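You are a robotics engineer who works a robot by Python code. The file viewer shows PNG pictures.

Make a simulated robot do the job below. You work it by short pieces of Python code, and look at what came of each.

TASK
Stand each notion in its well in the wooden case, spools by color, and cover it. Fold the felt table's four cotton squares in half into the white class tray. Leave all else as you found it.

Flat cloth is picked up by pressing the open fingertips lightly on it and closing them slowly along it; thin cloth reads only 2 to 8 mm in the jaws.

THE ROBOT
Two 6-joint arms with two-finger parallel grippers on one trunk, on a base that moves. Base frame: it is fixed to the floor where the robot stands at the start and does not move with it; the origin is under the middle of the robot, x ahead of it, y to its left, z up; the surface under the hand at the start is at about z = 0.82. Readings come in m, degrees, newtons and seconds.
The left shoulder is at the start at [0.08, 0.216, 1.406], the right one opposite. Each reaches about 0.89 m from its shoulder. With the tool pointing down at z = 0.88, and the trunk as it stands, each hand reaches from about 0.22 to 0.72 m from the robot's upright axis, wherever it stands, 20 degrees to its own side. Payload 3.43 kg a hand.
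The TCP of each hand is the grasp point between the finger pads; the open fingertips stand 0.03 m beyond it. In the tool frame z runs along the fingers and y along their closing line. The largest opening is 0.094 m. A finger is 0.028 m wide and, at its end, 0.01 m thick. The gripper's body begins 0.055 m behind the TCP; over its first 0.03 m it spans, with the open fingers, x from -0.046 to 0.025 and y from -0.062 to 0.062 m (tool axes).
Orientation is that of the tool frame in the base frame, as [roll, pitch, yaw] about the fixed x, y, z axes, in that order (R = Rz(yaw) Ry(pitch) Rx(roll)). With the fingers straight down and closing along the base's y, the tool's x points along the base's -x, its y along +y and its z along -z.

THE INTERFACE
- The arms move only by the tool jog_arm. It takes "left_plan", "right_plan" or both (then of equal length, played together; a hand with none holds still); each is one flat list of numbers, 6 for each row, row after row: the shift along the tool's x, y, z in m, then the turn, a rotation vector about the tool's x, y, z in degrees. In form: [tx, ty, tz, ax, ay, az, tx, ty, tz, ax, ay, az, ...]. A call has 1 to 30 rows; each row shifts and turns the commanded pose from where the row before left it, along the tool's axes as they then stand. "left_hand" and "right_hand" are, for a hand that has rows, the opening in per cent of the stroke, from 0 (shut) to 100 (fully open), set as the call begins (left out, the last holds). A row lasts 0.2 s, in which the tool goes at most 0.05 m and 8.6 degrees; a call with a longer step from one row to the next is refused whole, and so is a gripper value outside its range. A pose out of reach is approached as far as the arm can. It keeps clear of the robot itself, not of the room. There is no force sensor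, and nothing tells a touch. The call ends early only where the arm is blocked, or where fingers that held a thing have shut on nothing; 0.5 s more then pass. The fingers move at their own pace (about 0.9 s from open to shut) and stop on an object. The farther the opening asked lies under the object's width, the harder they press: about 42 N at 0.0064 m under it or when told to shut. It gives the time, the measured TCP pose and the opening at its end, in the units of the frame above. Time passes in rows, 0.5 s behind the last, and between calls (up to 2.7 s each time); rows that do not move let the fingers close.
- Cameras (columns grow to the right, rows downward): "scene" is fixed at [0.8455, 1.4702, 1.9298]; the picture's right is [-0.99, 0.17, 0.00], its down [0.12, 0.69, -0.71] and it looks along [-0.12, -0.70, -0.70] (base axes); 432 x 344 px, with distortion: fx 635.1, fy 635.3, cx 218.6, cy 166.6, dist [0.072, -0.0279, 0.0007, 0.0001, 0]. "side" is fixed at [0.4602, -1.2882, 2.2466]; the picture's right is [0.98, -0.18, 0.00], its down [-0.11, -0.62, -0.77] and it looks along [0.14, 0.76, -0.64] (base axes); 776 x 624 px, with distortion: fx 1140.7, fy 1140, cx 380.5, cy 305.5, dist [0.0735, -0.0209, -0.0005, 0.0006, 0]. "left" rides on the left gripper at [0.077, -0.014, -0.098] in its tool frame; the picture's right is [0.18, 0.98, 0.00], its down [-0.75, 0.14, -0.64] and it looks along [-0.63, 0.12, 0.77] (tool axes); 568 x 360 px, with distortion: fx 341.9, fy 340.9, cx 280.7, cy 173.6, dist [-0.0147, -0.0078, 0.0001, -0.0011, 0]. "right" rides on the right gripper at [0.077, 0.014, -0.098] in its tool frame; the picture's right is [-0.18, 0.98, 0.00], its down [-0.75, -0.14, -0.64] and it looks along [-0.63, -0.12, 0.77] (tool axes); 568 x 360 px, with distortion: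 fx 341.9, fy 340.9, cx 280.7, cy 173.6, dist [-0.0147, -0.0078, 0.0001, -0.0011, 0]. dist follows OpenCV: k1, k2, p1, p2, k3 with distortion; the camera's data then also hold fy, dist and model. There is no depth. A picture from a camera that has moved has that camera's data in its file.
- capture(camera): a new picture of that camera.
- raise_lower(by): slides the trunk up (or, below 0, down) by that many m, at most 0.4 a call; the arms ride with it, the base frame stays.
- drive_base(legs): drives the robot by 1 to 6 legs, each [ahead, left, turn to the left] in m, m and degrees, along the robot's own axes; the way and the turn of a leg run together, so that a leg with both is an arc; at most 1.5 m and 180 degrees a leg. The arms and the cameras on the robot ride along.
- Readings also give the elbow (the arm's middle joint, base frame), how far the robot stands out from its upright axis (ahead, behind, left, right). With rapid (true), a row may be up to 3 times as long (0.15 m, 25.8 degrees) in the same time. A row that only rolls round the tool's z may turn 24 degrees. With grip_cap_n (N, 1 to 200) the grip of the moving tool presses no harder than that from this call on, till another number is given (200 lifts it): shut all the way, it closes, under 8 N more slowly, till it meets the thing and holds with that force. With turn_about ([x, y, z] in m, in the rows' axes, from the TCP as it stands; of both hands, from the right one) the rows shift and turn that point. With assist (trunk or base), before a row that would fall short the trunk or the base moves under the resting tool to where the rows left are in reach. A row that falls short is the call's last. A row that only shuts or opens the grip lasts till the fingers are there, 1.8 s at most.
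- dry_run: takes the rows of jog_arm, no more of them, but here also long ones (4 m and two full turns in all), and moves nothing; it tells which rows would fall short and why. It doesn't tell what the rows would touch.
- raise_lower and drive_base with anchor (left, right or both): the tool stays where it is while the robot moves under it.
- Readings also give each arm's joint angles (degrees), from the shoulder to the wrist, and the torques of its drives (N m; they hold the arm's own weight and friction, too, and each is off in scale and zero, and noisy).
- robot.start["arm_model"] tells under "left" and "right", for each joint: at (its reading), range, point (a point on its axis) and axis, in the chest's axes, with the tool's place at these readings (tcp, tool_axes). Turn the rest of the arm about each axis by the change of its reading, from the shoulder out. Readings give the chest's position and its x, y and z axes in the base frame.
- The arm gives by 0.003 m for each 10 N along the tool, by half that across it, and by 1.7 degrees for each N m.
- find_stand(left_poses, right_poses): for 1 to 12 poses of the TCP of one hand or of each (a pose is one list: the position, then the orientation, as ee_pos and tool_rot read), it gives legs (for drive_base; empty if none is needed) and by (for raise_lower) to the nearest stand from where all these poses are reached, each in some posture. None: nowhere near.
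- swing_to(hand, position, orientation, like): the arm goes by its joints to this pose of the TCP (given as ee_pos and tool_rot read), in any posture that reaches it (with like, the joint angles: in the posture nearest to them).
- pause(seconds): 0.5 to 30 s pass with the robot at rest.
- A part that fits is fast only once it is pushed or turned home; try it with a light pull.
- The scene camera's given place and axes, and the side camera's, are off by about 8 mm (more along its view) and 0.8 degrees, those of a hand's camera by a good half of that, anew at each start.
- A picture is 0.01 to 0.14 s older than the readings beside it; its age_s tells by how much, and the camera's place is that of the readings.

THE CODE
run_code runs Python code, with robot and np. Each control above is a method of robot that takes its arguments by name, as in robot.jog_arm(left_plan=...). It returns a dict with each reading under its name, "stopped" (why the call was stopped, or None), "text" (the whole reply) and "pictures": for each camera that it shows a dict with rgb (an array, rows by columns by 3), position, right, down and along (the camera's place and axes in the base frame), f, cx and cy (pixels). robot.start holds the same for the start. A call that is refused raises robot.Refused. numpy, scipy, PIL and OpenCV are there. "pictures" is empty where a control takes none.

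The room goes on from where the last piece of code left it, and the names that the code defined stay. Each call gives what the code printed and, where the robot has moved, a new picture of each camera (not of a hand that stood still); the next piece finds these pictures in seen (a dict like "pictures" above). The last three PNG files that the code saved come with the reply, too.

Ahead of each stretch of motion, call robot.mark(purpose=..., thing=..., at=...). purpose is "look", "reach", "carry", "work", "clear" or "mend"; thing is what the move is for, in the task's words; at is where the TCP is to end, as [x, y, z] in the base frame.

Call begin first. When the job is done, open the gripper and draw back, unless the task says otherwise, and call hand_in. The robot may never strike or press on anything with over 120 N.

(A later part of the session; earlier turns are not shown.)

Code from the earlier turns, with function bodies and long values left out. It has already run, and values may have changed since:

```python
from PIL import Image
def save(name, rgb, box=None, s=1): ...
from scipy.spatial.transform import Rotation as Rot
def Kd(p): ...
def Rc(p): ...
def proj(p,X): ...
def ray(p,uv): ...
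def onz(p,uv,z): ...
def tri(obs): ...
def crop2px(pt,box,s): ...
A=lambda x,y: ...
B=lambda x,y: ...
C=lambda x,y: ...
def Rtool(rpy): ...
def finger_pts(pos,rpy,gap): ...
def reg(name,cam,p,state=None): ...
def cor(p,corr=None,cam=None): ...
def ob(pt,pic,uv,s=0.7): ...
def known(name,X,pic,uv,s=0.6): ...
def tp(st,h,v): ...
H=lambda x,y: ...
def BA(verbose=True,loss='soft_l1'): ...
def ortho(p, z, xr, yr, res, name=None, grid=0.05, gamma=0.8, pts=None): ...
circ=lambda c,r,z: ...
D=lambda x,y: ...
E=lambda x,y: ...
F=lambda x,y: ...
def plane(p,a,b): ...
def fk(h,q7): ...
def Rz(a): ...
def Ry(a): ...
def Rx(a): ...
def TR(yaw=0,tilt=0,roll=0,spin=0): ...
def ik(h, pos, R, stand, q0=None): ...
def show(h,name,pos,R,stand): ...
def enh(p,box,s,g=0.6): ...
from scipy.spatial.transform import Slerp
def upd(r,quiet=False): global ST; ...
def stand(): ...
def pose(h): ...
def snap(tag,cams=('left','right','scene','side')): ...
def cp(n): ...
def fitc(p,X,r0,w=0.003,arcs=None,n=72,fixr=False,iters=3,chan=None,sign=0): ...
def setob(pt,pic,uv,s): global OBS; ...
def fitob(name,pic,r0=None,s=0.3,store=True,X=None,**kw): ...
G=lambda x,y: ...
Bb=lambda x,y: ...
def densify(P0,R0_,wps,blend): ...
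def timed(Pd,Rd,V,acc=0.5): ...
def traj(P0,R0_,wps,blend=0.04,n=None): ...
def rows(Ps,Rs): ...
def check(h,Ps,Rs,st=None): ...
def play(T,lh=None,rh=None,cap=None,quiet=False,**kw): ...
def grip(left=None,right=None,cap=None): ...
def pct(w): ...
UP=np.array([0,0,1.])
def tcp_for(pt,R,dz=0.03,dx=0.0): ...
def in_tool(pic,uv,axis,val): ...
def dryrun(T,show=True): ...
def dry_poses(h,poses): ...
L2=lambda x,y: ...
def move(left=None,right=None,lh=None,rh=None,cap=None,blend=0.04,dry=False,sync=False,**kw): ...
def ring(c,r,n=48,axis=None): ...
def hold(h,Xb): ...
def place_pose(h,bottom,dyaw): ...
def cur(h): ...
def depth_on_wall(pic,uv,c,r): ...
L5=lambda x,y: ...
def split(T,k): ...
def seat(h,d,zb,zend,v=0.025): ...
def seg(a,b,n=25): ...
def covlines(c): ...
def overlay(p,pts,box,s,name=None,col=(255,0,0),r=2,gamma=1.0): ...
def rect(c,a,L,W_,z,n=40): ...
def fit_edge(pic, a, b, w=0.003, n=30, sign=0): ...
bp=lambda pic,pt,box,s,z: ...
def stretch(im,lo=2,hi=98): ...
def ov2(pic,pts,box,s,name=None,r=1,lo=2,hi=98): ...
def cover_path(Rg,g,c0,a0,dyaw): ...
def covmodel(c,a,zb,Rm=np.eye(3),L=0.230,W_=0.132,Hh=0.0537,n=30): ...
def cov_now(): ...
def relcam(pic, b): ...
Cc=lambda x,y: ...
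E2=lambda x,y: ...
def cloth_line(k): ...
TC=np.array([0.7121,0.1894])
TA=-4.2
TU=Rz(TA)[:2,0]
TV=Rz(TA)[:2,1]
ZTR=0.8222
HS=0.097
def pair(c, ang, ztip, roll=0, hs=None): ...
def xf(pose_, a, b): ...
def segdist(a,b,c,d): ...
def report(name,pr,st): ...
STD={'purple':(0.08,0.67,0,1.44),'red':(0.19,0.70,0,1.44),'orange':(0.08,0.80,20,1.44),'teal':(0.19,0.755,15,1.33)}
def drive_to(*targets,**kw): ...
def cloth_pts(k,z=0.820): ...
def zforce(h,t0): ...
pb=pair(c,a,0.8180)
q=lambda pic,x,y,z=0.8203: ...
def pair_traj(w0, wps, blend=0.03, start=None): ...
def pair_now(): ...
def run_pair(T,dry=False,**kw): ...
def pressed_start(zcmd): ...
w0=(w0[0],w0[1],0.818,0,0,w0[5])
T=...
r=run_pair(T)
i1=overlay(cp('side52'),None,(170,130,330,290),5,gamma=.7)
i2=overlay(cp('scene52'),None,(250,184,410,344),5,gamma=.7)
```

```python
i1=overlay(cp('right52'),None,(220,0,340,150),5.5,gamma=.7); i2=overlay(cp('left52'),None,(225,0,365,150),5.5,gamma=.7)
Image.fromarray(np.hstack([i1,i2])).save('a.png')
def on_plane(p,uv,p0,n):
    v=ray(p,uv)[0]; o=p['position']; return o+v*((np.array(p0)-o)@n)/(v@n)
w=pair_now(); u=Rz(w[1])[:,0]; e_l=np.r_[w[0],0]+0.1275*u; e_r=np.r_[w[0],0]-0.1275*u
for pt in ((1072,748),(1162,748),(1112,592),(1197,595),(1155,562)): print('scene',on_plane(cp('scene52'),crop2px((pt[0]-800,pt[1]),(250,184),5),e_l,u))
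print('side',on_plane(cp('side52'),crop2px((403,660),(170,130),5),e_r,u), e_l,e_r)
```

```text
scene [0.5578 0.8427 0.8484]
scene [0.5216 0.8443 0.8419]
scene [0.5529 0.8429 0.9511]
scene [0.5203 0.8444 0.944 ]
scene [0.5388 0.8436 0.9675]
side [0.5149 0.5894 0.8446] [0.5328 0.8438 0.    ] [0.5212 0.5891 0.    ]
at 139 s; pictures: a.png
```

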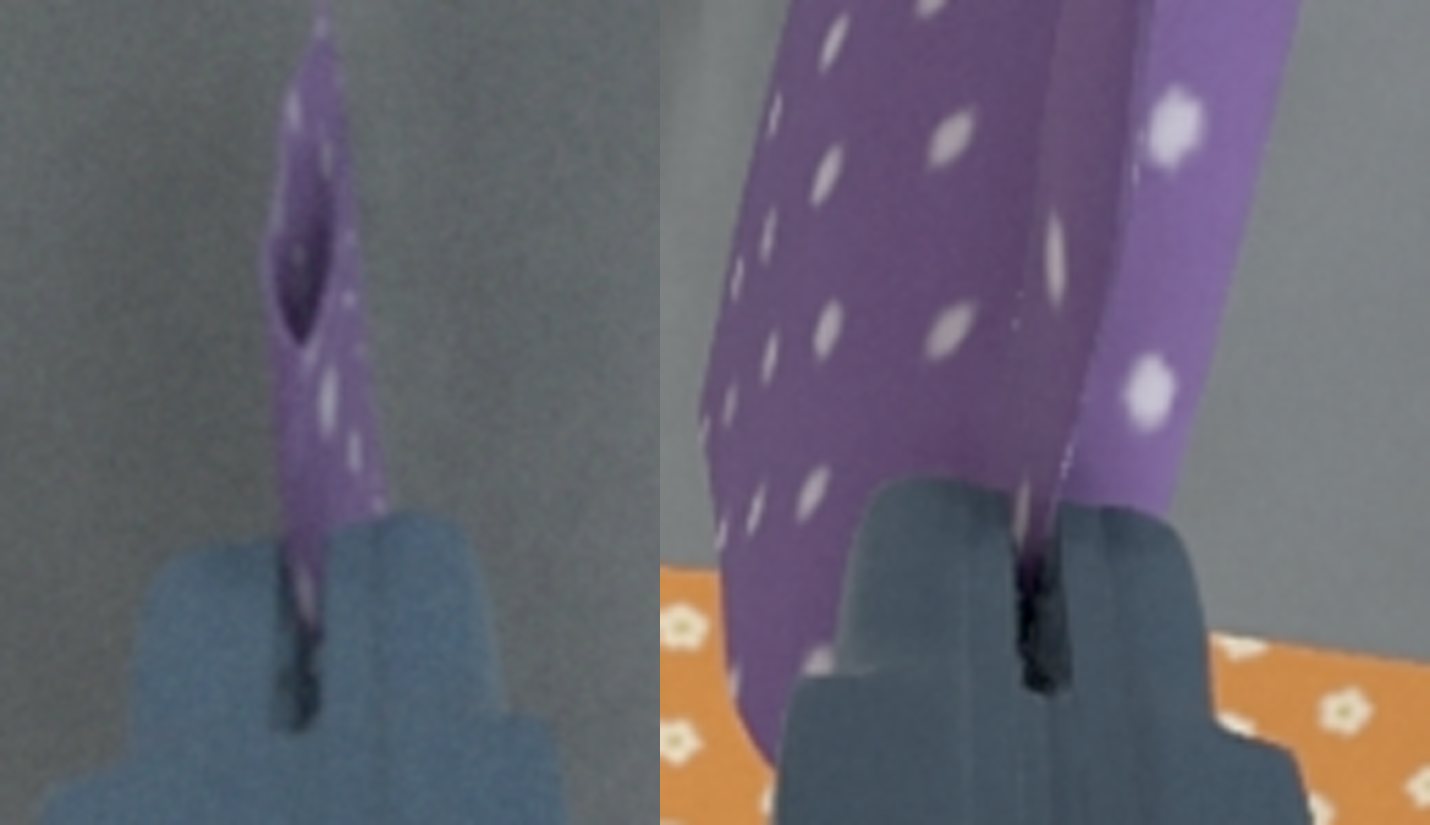

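```python
TS=(0.18,0.44,-44,1.44)
def map_w(w,a,b):
    c_=Rz(b[2]-a[2])[:2,:2]@(np.array(w[0])-np.array(a[:2]))+np.array(b[:2]); return (c_,w[1]+b[2]-a[2],w[2]+b[3]-a[3],*w[3:])
CARRY=(TC-0.058*TV,TA,1.003,0,0.14)
w0=pair_now(); wc=map_w(CARRY,TS,stand()); print(wc)
robot.mark(purpose='carry',thing='purple cotton square',at=[float(x) for x in pair(TC+0.046*TV,TA,0.835)['right'][0]])
wm=(w0[0]+0.6*(wc[0]-w0[0]),w0[1]+0.5*(wc[1]-w0[1]),0.96,0,0.14)
T=pair_traj(w0,[wm,wc],blend=0.05)
r=run_pair(T)
def sweep(targets,rel):
    x,y,a_,_=stand(); out=[]
    for tx,ty,ta in targets:
        d=Rz(a_).T@np.array([tx-x,ty-y,0]); th_=np.radians(ta-a_)
        Vf=lambda t: np.array([[np.sin(t),-(1-np.cos(t))],[1-np.cos(t),np.sin(t)]])/t if abs(t)>1e-4 else np.eye(2)
        d2=np.linalg.solve(Vf(th_),d[:2])
        for s in np.linspace(0,1,7)[1:]:
            b=np.array([x,y])+Rz(a_)[:2,:2]@Vf(th_*s)@(d2*s); hd=a_+np.degrees(th_*s)
            out.append(np.r_[b,hd,b+Rz(hd)[:2,:2]@rel])
        x,y,a_=tx,ty,ta
    return np.array(out)
st=stand(); rel=Rz(st[2])[:2,:2].T@(pose('left')[0][:2]-np.array(st[:2])); print(sweep([TS[:3]],rel).round(3))
drive_to(TS[:3])
snap('53'); print(pair_now())
i1=overlay(cp('side53'),None,(270,270,500,450),4,gamma=.7); i2=overlay(cp('scene53'),None,(110,20,270,200),4,gamma=.7)
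Image.fromarray(np.hstack([i1,i2])).save('a.png')
```

```text
(array([0.6735, 0.8112]), np.float64(39.84583661383199), 1.0030999999999999, 0, 0.14)
left: 12 rows, ik err 0.0001, lowest elbow [0.23 0.87 1.08] q min [ -11.    6.   62.   -0. -114.   41.] max [  -1.   42.  109.    0. -104.   98.] max step 6.0
right: 12 rows, ik err 0.0001, lowest elbow [0.25 0.49 1.09] q min [ -34.    9.   80.   -0. -113.  -62.] max [ -25.   32.  104.    0. -112.   -6.] max step 6.0
t 142.5 stopped None base [0.0815, 0.6671, 0.2] chest [0.0799, 0.666, 1.4401]
  left [0.7473, 0.8735, 1.0329] [-179.9, -0.1, -139.9] gap 0.0018 q [-0.8, 42.2, 0.0, 62.0, 0.1, -104.1, 40.8]
  right [0.6008, 0.7495, 1.0323] [-179.9, -0.3, -140.4] gap 0.0018 q [-34.2, 32.3, 0.0, 79.5, -0.1, -112.1, -5.5]
    left err mm [ 0.   0.7 -0.2] deg [-0.14  0.01  0.25]
    right err mm [ 1.1 -0.1 -0.8] deg [-0.27  0.17 -0.25]
pair (array([0.674 , 0.8114]), np.float64(40.24463410935586), np.float64(1.0026002741548425), np.float64(-0.09818360753910865), 0, np.float64(0.09601951660013641))
[[  0.108   0.635  -7.295   0.797   0.755]
 [  0.132   0.6   -14.636   0.831   0.632]
 [  0.152   0.563 -21.977   0.848   0.505]
 [  0.167   0.523 -29.318   0.85    0.377]
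 [  0.176   0.482 -36.659   0.835   0.249]
 [  0.18    0.44  -44.      0.804   0.125]]
legs [[0.182, -0.176, -44.046]]
t 145.5 stopped None base [0.179, 0.4454, -44.4] chest [0.1796, 0.4407, 1.4401]
  left [0.8015, 0.1223, 1.0326] [-180.0, -0.1, 175.7] gap 0.0018 q [-0.8, 42.2, 0.0, 62.0, 0.1, -104.2, 40.9]
  right [0.6104, 0.1365, 1.0325] [179.9, -0.3, 175.3] gap 0.0018 q [-34.2, 32.4, 0.0, 79.4, 0.0, -112.2, -5.5]
stand [  0.18    0.441 -44.36    1.44 ] [0.72, 0.41, 0.36, 0.36]
(array([0.7058, 0.1294]), np.float64(-4.2656488509859765), np.float64(1.002550251308577), np.float64(0.05116604074736122), 0, np.float64(0.09586559335979068))
at 146 s; pictures: scene, right, left, side, a.png
```

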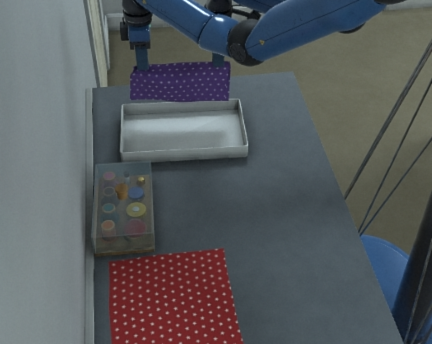

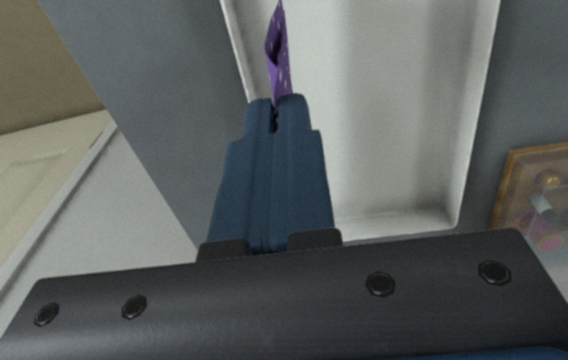

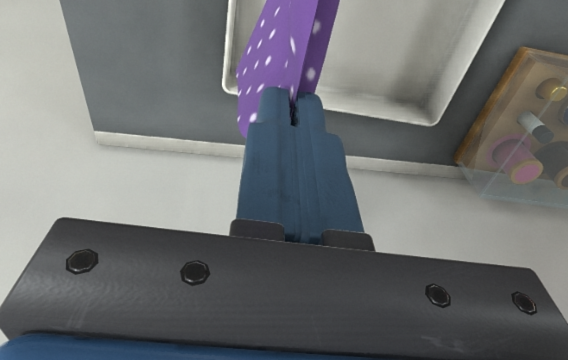

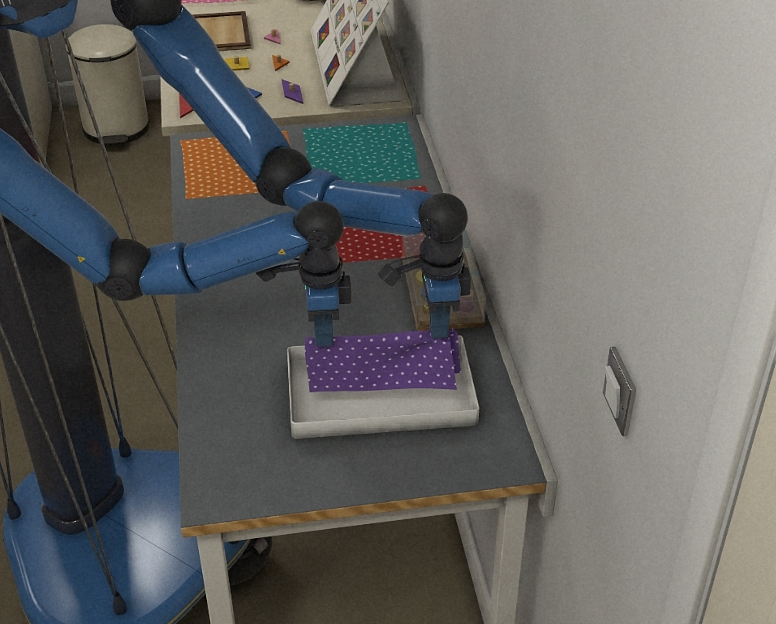

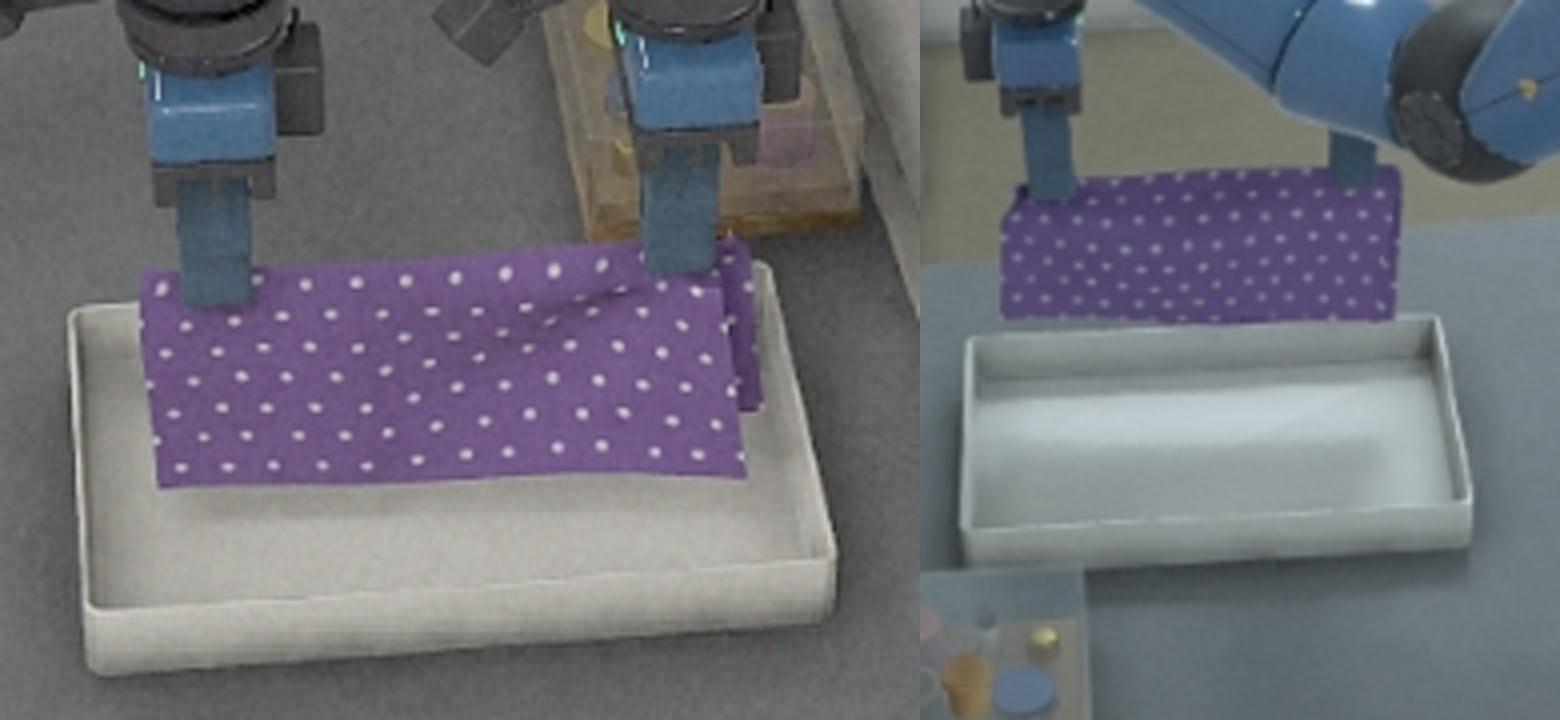

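```python
sdp=lambda x,y: crop2px((x,y),(270,270),4); scp=lambda x,y: crop2px((x-920,y),(110,20),4)
def tray_uv(X): d=np.array(X)[:2]-TC; return np.array([d@TU,d@TV,X[2]])
for n,a_,b_ in (('near bottom',(160,489),(1395,319)),('far bottom +y layer',(762,411),(1002,319)),('near top',(141,270),(1400,167))):
    X,e=tri([(cp('side53'),sdp(*a_)),(cp('scene53'),scp(*b_))]); print(n,X,tray_uv(X),e)
for z in (0.885,0.89,0.895): print(z,tray_uv(onz(cp('side53'),sdp(746,477),z)))
w=pair_now(); print(tray_uv(np.r_[w[0],w[2]]))
rim=rect(TC,TA,0.3245,0.1985,0.8587); flo=rect(TC,TA,0.318,0.192,ZTR)
i1=overlay(cp('right53'),np.vstack([rim,flo]),(180,0,568,250),2.5,gamma=.9); i2=overlay(cp('left53'),np.vstack([rim,flo]),(180,0,568,170),2.5,gamma=.9)
Image.fromarray(np.vstack([i1,i2])).save('a.png')
```

```text
near bottom [0.5821 0.1422 0.8885] [-0.1262 -0.0566  0.8885] [0.0003, 0.0003]
far bottom +y layer [0.8421 0.1253 0.907 ] [ 0.1344 -0.0544  0.907 ] [0.0004, 0.0004]
near top [0.5806 0.1445 1.0113] [-0.1278 -0.0544  1.0113] [0.0004, 0.0004]
0.885 [ 0.1261 -0.0717  0.885 ]
0.89 [ 0.1251 -0.0768  0.89  ]
0.895 [ 0.1241 -0.082   0.895 ]
[-0.0018 -0.0603  1.0026]
at 146 s; pictures: a.png
```

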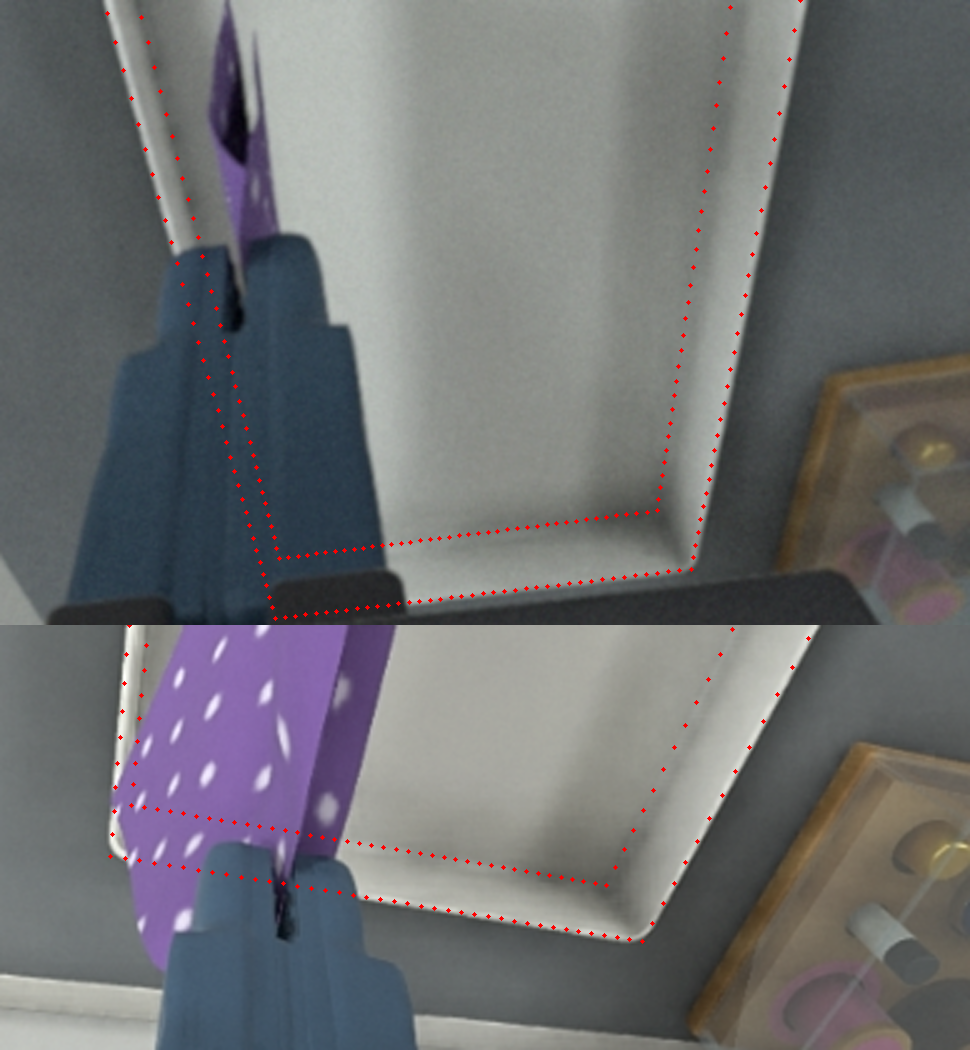

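```python
def lay_wps(zf,v0=-0.069,v1=0.061,du=0.0,L=0.114,roll=-10):
    f=lambda v,h,ro,sp: (TC+du*TU+v*TV,TA,zf+h,ro,sp)
    return [f(v0,L+0.003,0,0.08),f(v0+0.020,L-0.016,0,0.05),f(v0+0.064,L-0.054,roll*0.3,0.06),f(v1-0.026,0.029,roll*0.7,0.06),f(v1,0.015,roll,0.04)]
w0=pair_now()
robot.mark(purpose='work',thing='purple cotton square',at=[float(x) for x in pair(TC+0.061*TV,TA,ZTR+0.016)['right'][0]])
T=pair_traj(w0,lay_wps(ZTR+0.001),blend=0.012)
r=run_pair(T)
snap('54')
i1=overlay(cp('side54'),None,(270,300,500,450),5,gamma=.7); Image.fromarray(i1).save('a.png')
i1=overlay(cp('right54'),None,(0,0,568,250),2.4,gamma=.8); i2=overlay(cp('left54'),None,(0,0,568,250),2.4,gamma=.8)
Image.fromarray(np.vstack([i1,i2])).save('b.png')
```

```text
left: 20 rows, ik err 0.0001, lowest elbow [0.54 0.45 1.13] q min [  -1.   24.   49.    0. -104.   26.] max [ 14.  43.  62.   9. -82.  41.] max step 4.0
right: 20 rows, ik err 0.0000, lowest elbow [0.3  0.21 1.14] q min [ -51.   30.   45.  -10. -112.   -6.] max [-33.  35.  79.   0. -82.  13.] max step 3.0
t 150.8 stopped None base [0.179, 0.4455, -44.3] chest [0.1795, 0.442, 1.4401]
  left [0.8129, 0.2494, 0.8676] [-169.9, -0.1, 175.9] gap 0.0018 q [13.6, 24.5, 0.0, 62.1, 9.1, -82.1, 25.8]
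  right [0.6217, 0.2631, 0.8675] [-170.1, 0.0, 175.9] gap 0.0018 q [-51.4, 34.6, 0.0, 45.0, -9.8, -81.7, 12.8]
    left err mm [ 0.3  1.  -0.1] deg [-0.09  0.11  0.1 ]
    right err mm [ 0.4  0.6 -0.2] deg [ 0.1  -0.01  0.1 ]
pair (array([0.7169, 0.2511]), np.float64(-4.129226954803048), np.float64(0.8380058349003177), np.float64(-10.000030913285201), 0, np.float64(0.0958193528235716))
at 151 s; pictures: scene, right, left, side, a.png, b.png
```

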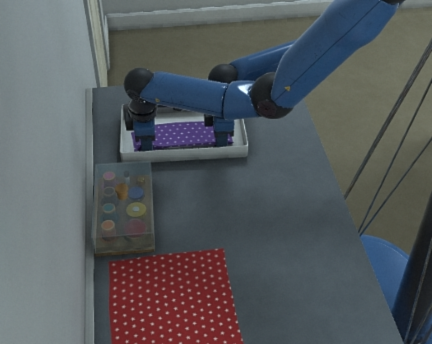

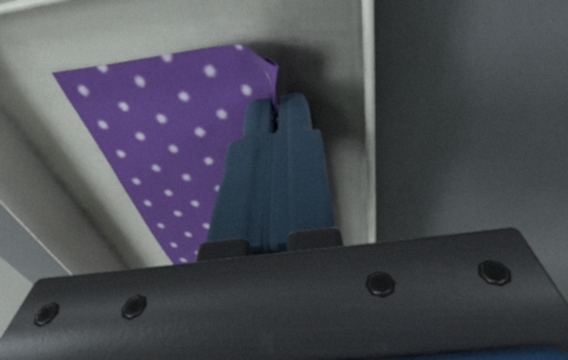

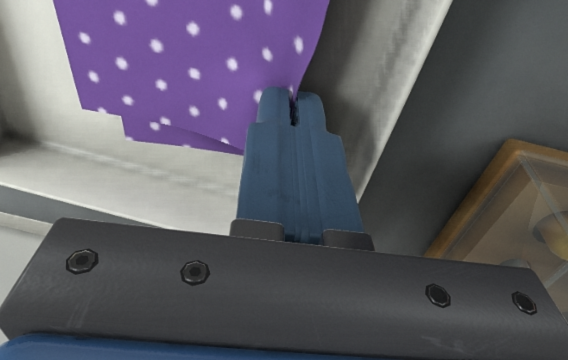

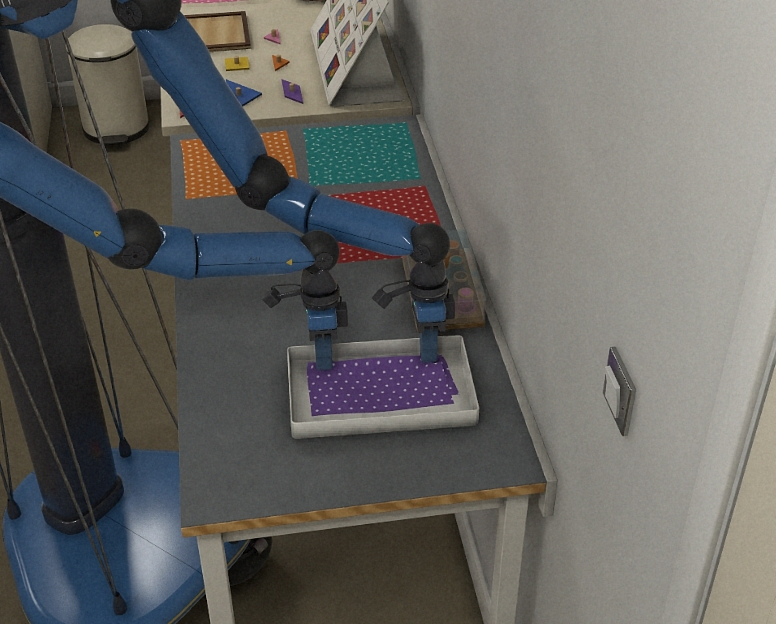

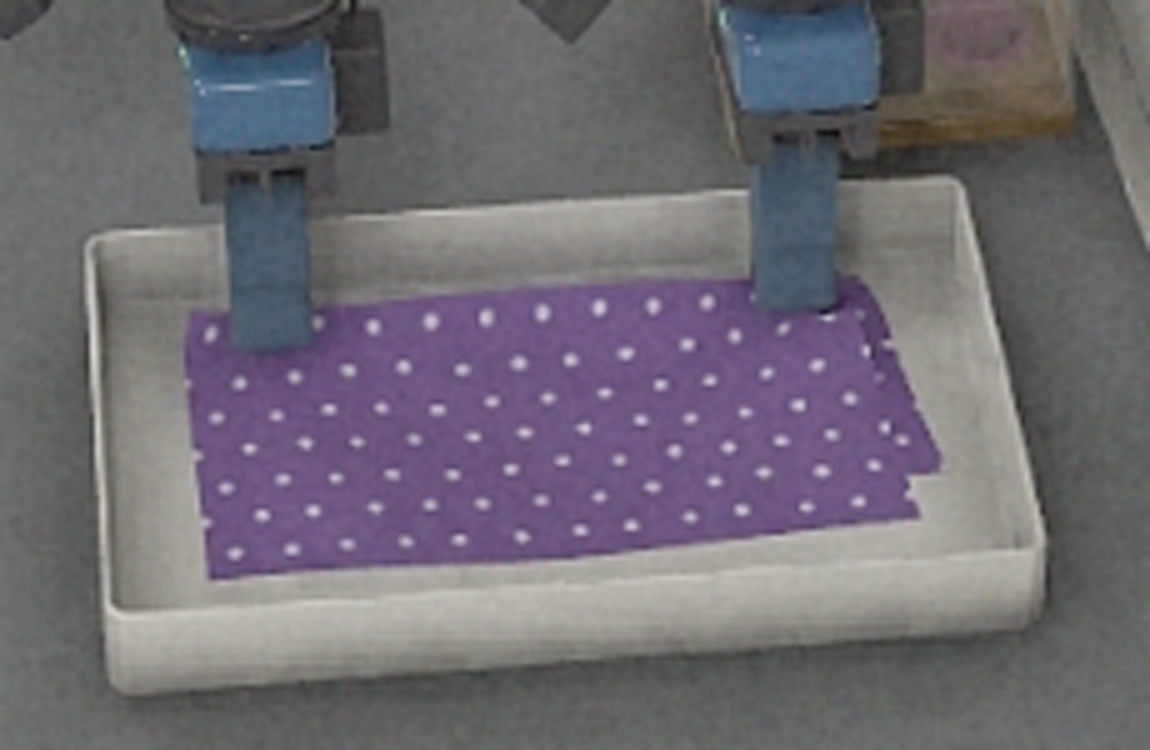

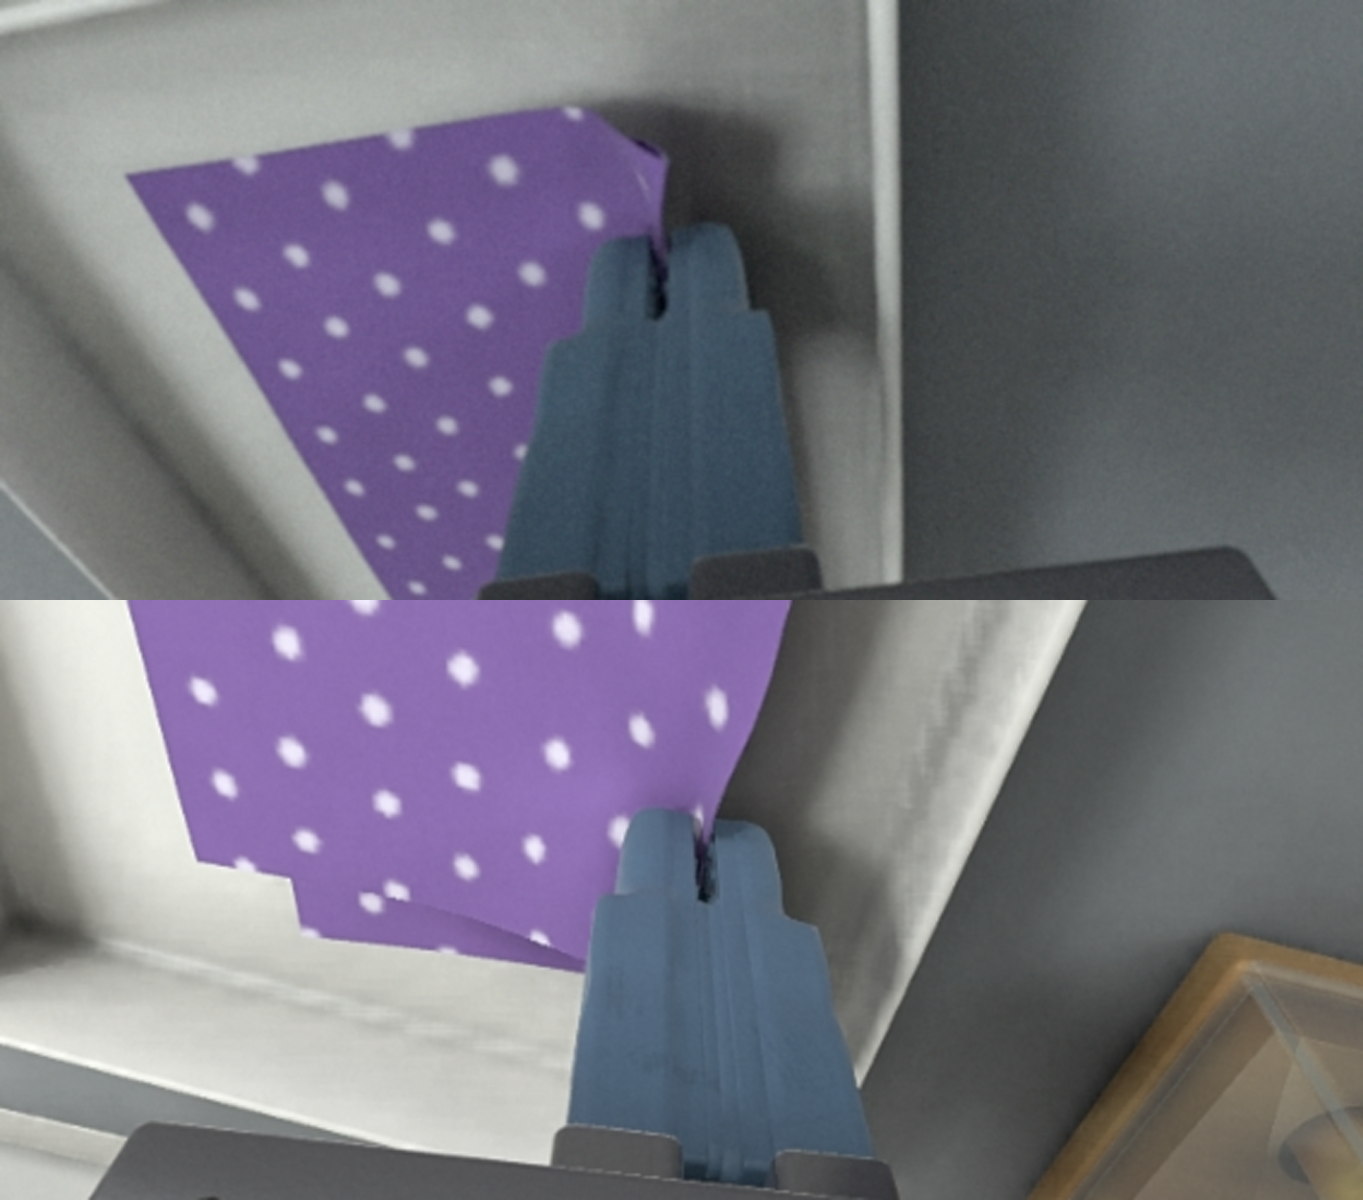

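```python
robot.mark(purpose='clear',thing='purple cotton square',at=[float(x) for x in pose('right')[0]+0.06*UP])
r=grip(left=pct(0.015),right=pct(0.015))
snap('55',('left','right'))
w0=pair_now()
T=pair_traj(w0,[(w0[0]+0.005*TV,w0[1],w0[2]+0.016,-10,0.04),(w0[0]+0.006*TV,w0[1],0.905,-3,0.1)],blend=0.008)
r=run_pair(T)
snap('56')
overlay(cp('side56'),None,(270,300,500,450),5,'a.png',gamma=.7)
i1=overlay(cp('right56'),None,(0,0,568,250),2.4,gamma=.8); i2=overlay(cp('left56'),None,(0,0,568,250),2.4,gamma=.8)
Image.fromarray(np.vstack([i1,i2])).save('b.png')
i1=overlay(cp('right55'),None,(150,0,400,180),3,gamma=.8); i2=overlay(cp('left55'),None,(150,0,400,180),3,gamma=.8)
Image.fromarray(np.hstack([i1,i2])).save('c.png')
```

```text
t 151.8 stopped None base [0.179, 0.4455, -44.3] chest [0.1796, 0.4423, 1.4401]
  left [0.8127, 0.2496, 0.8676] [-169.9, -0.1, 175.9] gap 0.015 q [13.5, 24.4, 0.0, 62.2, 9.1, -82.2, 25.8]
  right [0.6207, 0.2625, 0.8672] [-170.1, 0.0, 175.9] gap 0.015 q [-51.3, 34.4, 0.0, 45.4, -9.8, -81.8, 12.7]
    left err mm [-0.2  0.2  0. ] deg [0. 0. 0.]
    right err mm [-1.  -0.6 -0.3] deg [0. 0. 0.]
left: 6 rows, ik err 0.0001, lowest elbow [0.54 0.45 1.12] q min [ 11.  24.  62.   3. -97.  26.] max [ 14.  25.  73.   9. -82.  30.] max step 4.0
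right: 6 rows, ik err 0.0000, lowest elbow [0.3  0.25 1.15] q min [-52.  31.  45. -10. -96.   8.] max [-49.  34.  64.  -3. -82.  13.] max step 5.0
t 153.5 stopped None base [0.179, 0.4455, -44.3] chest [0.1798, 0.4422, 1.4401]
  left [0.8128, 0.2519, 0.9351] [-177.0, 0.4, 175.9] gap 0.015 q [11.2, 25.2, 0.0, 73.6, 2.5, -97.0, 29.4]
  right [0.6213, 0.2656, 0.9348] [-176.7, 0.1, 176.0] gap 0.015 q [-49.2, 30.9, 0.0, 64.2, -3.3, -95.5, 8.5]
    left err mm [-0.  -0.   0.1] deg [-0.03 -0.4  -0.23]
    right err mm [ 0.4  0.7 -0.2] deg [-0.31 -0.08 -0.13]
pair (array([0.7171, 0.2571]), np.float64(-4.045260695492347), np.float64(0.9049958175763484), np.float64(-3.150190661690997), 0, np.float64(0.09607179917666457))
at 153 s; pictures: scene, right, left, side, a.png, b.png, c.png
```

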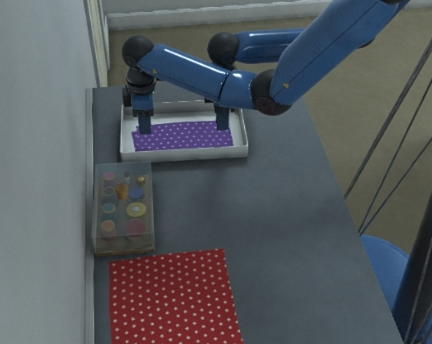

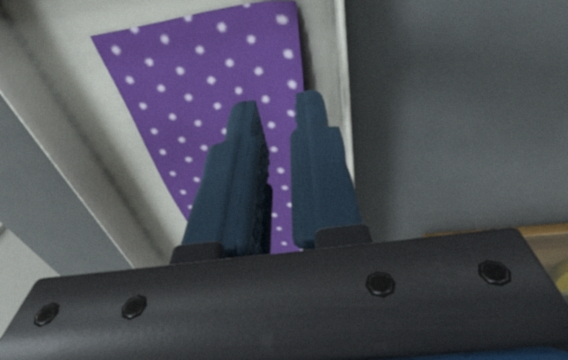

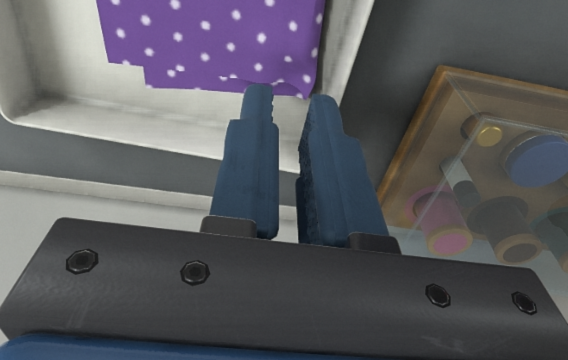

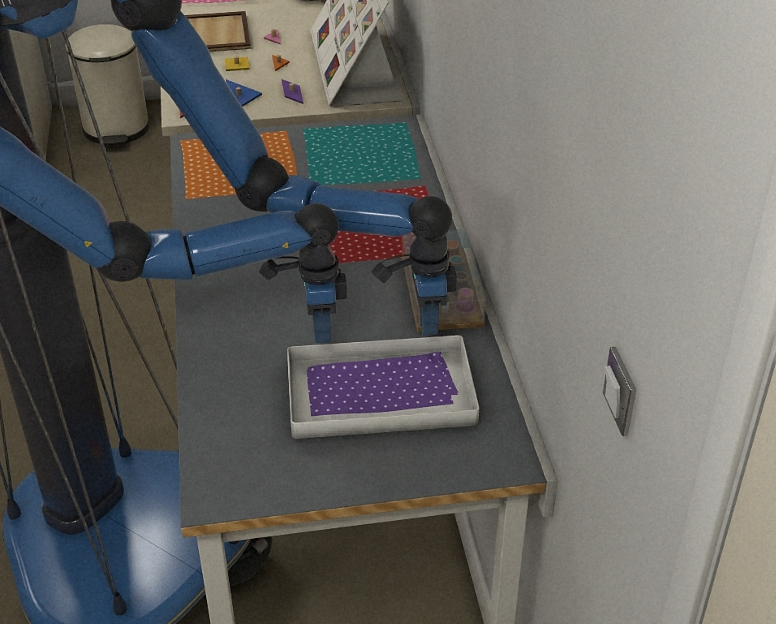

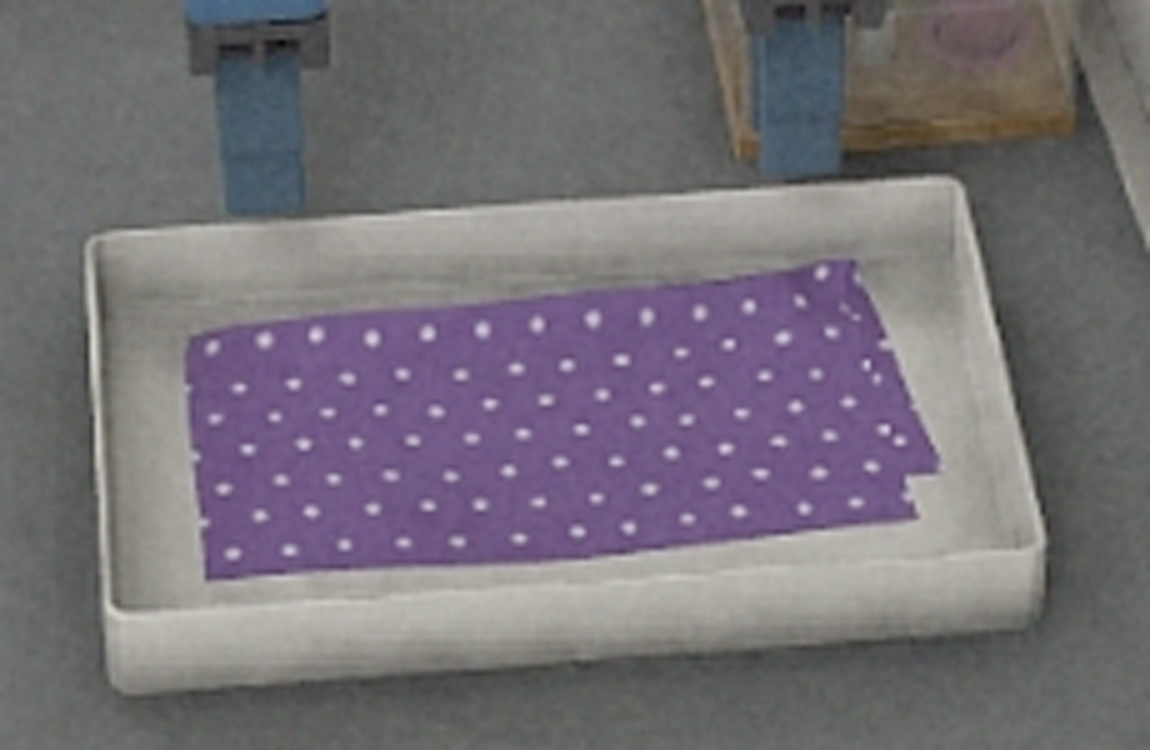

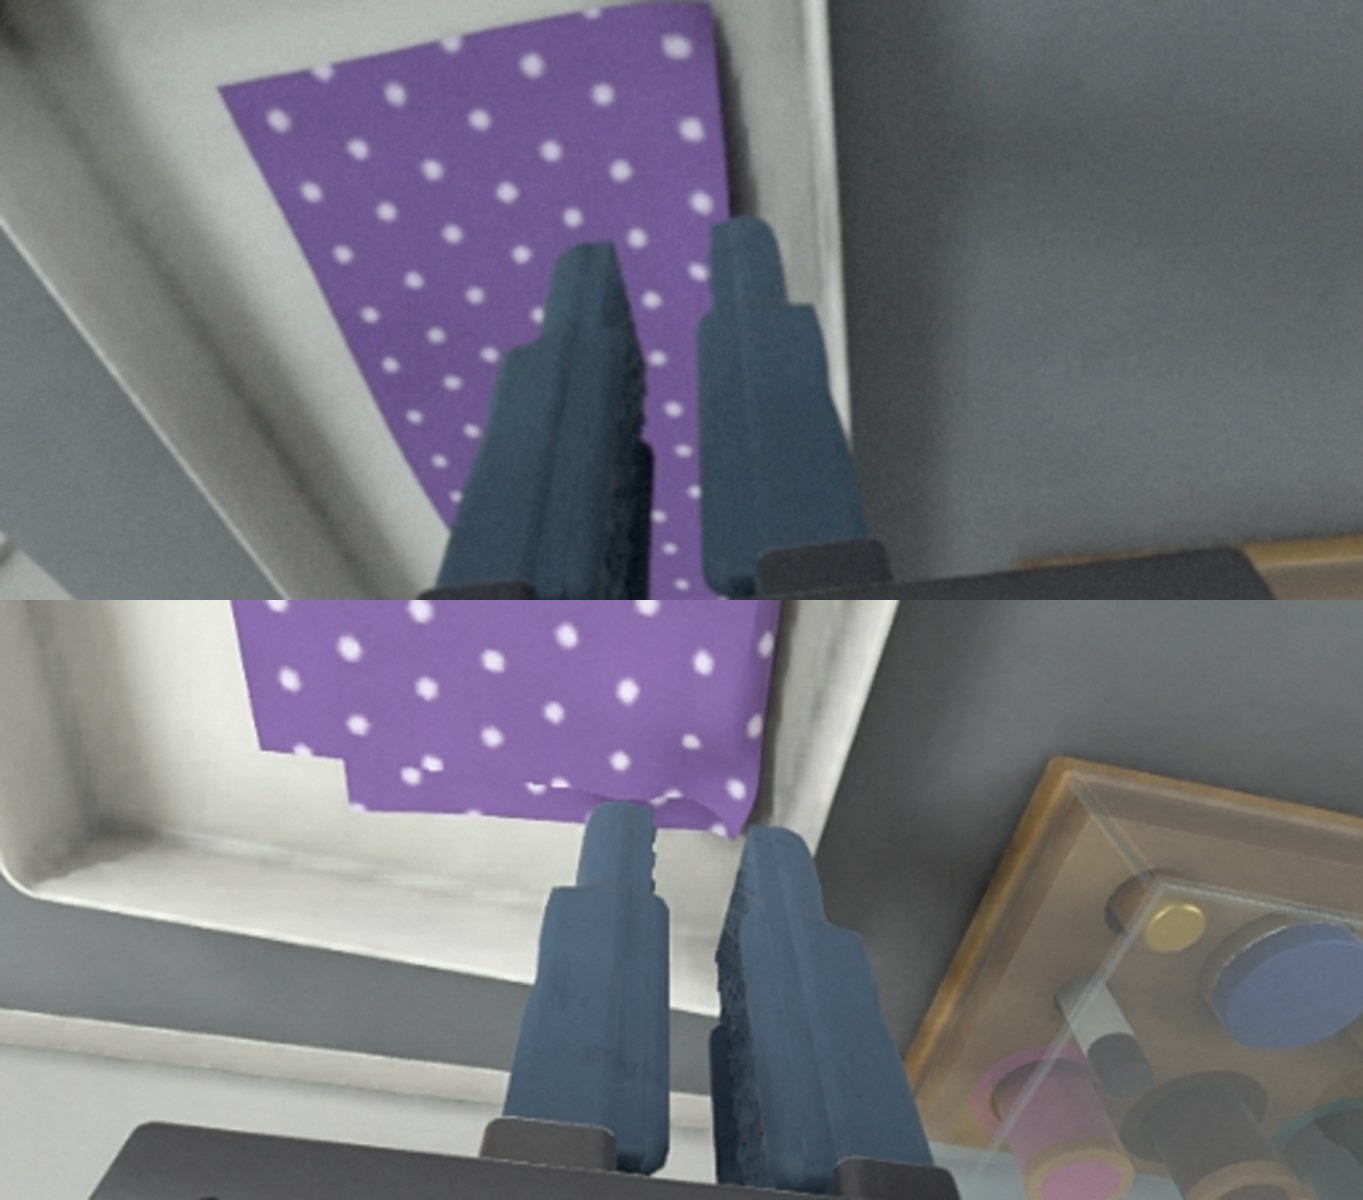

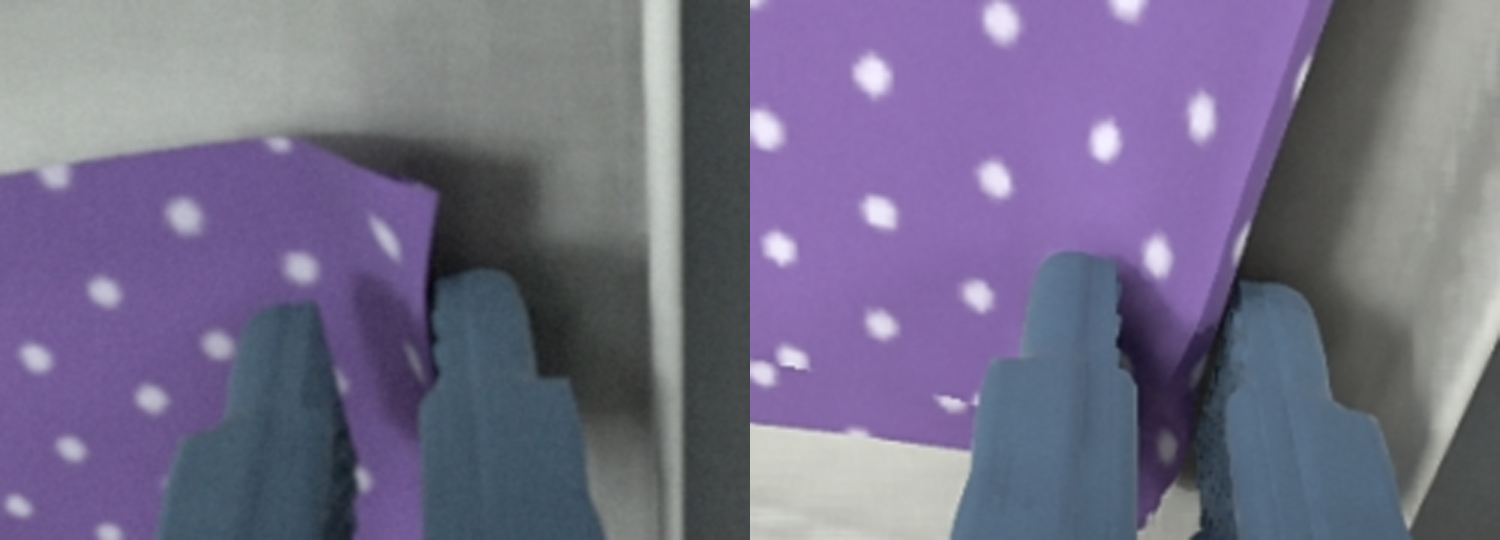

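```python
def tq(pic,x,y,z,box=(0,0),s=2.4): return tray_uv(onz(cp(pic),crop2px((x,y),box,s),z))
print('near corner',tq('right56',218,88,0.8235),tq('side56',207,580,0.8235,(270,300),5))
print('far top layer',tq('left56',260,150,0.8235),tq('side56',917,517,0.8235,(270,300),5))
print('far bottom layer',tq('left56',350,209,0.8235),tq('side56',941,471,0.8235,(270,300),5))
s5=lambda x,y: crop2px((x,y),(270,300),5); h24=lambda x,y: crop2px((x,y),(0,0),2.4)
X,e=tri([(cp('side56'),s5(187,338)),(cp('right56'),h24(710,4))]); print('near fold',tray_uv(X),e)
X,e=tri([(cp('side56'),s5(856,259)),(cp('left56'),h24(738,238))]); print('far fold',tray_uv(X),e)
X,e=tri([(cp('side56'),s5(821,272)),(cp('left56'),h24(736,189))]); print('far dot',tray_uv(X),e)
X,e=tri([(cp('side56'),s5(800,301)),(cp('left56'),h24(692,142))]); print('far dot2',tray_uv(X),e)
X,e=tri([(cp('side56'),s5(831,331)),(cp('left56'),h24(620,161))]); print('far dot3',tray_uv(X),e)
X,e=tri([(cp('side56'),s5(872,466)),(cp('left56'),h24(358,125))]); print('flat dot',tray_uv(X),e)
X,e=tri([(cp('side56'),s5(232,553)),(cp('right56'),h24(279,120))]); print('flat dot near',tray_uv(X),e)
overlay(cp('left56'),None,(90,0,350,120),5.5,'a.png',gamma=.9)
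overlay(cp('scene56'),None,(115,105,255,170),9,'b.png',gamma=.7)
```

```text
near corner [-0.1261 -0.0511  0.8235] [-0.1259 -0.0487  0.8235]
far top layer [ 0.1274 -0.0458  0.8235] [ 0.1271 -0.0433  0.8235]
far bottom layer [ 0.1403 -0.0227  0.8235] [ 0.1391 -0.0208  0.8235]
near fold [-0.126   0.0759  0.8256] [0.0008, 0.0008]
far fold [0.1226 0.0847 0.8331] [0.0005, 0.0005]
far dot [0.1094 0.081  0.8314] [0.0001, 0.0001]
far dot2 [0.0998 0.0674 0.83  ] [0.0, 0.0]
far dot3 [0.1088 0.0503 0.8296] [0.0002, 0.0002]
flat dot [ 0.1144 -0.0181  0.8257] [0.0001, 0.0001]
flat dot near [-0.1163 -0.038   0.8253] [0.0001, 0.0001]
at 153 s; pictures: a.png, b.png
```

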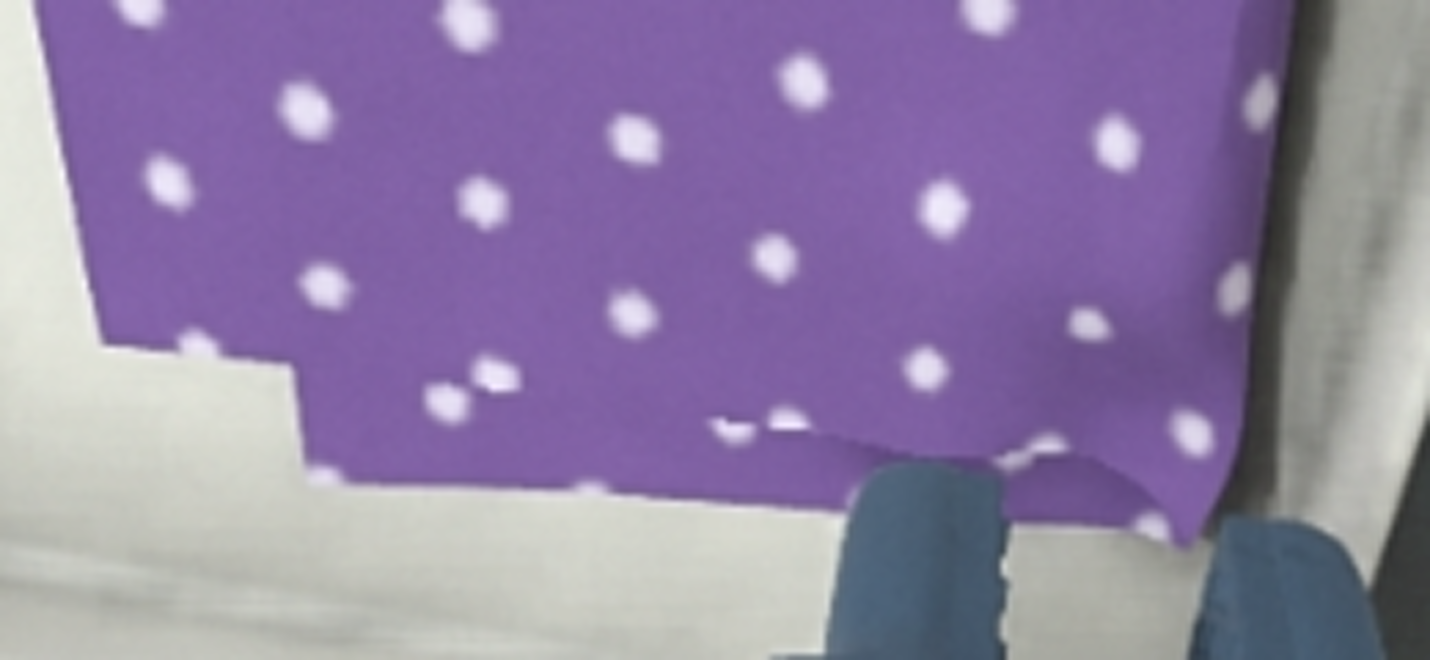

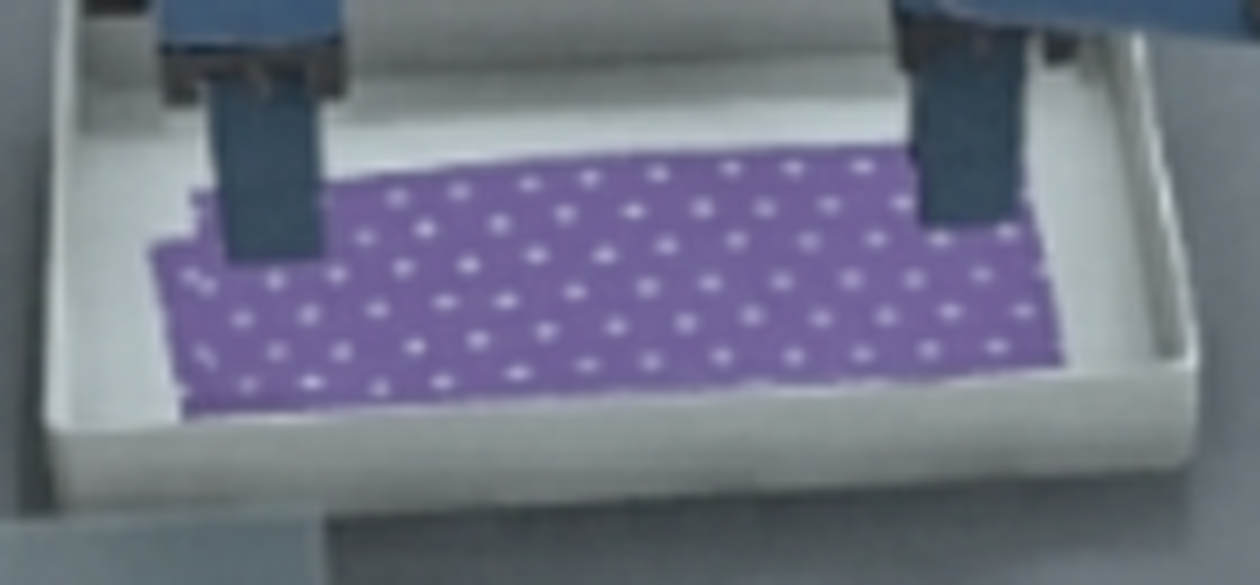

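```python
def to_cloth(k,zc=0.95,opening=0.044,legs=None):
    c,a=cloth_line(k); tgt=list(STD[k]); st=stand(); tgt[3]=st[3]
    robot.mark(purpose='reach',thing=k+' cotton square',at=[float(x) for x in pair(c,a,0.818)['right'][0]])
    w0=pair_now(); wc=map_w((c,a,zc,0,0.2,HS),tgt,st); print(wc)
    T=pair_traj(w0,[(w0[0]+0.25*(wc[0]-w0[0]),w0[1]+0.25*(wc[1]-w0[1]),zc-0.015,0,0.2),wc],blend=0.04)
    run_pair(T,lh=pct(opening),rh=pct(opening))
    drive_to(*(legs or []),STD[k][:3])
    return c,a
st=stand(); print(sweep([STD['red'][:3]],np.array([0.61,0.11])).round(3))
```

```text
[[  0.195   0.483 -36.95    0.749   0.205]
 [  0.206   0.526 -29.56    0.79    0.321]
 [  0.21    0.57  -22.17    0.817   0.442]
 [  0.209   0.614 -14.78    0.827   0.565]
 [  0.202   0.658  -7.39    0.821   0.688]
 [  0.19    0.7     0.      0.8     0.81 ]]
at 153 s; pictures: none, as the robot has not moved
```

```python
print(stand(), pair_now())
print(STD, TS, CARRY)
```

```text
(0.1798, 0.4422, np.float64(-44.33959419621653), 1.4401) (array([0.7171, 0.2571]), np.float64(-4.045260695492347), np.float64(0.9049958175763484), np.float64(-3.150190661690997), 0, np.float64(0.09607179917666457))
{'purple': (0.08, 0.67, 0, 1.44), 'red': (0.19, 0.7, 0, 1.44), 'orange': (0.08, 0.8, 20, 1.44), 'teal': (0.19, 0.755, 15, 1.33)} (0.18, 0.44, -44, 1.44) (array([0.7079, 0.1316]), -4.2, 1.003, 0, 0.14)
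at 153 s; pictures: none, as the robot has not moved
```

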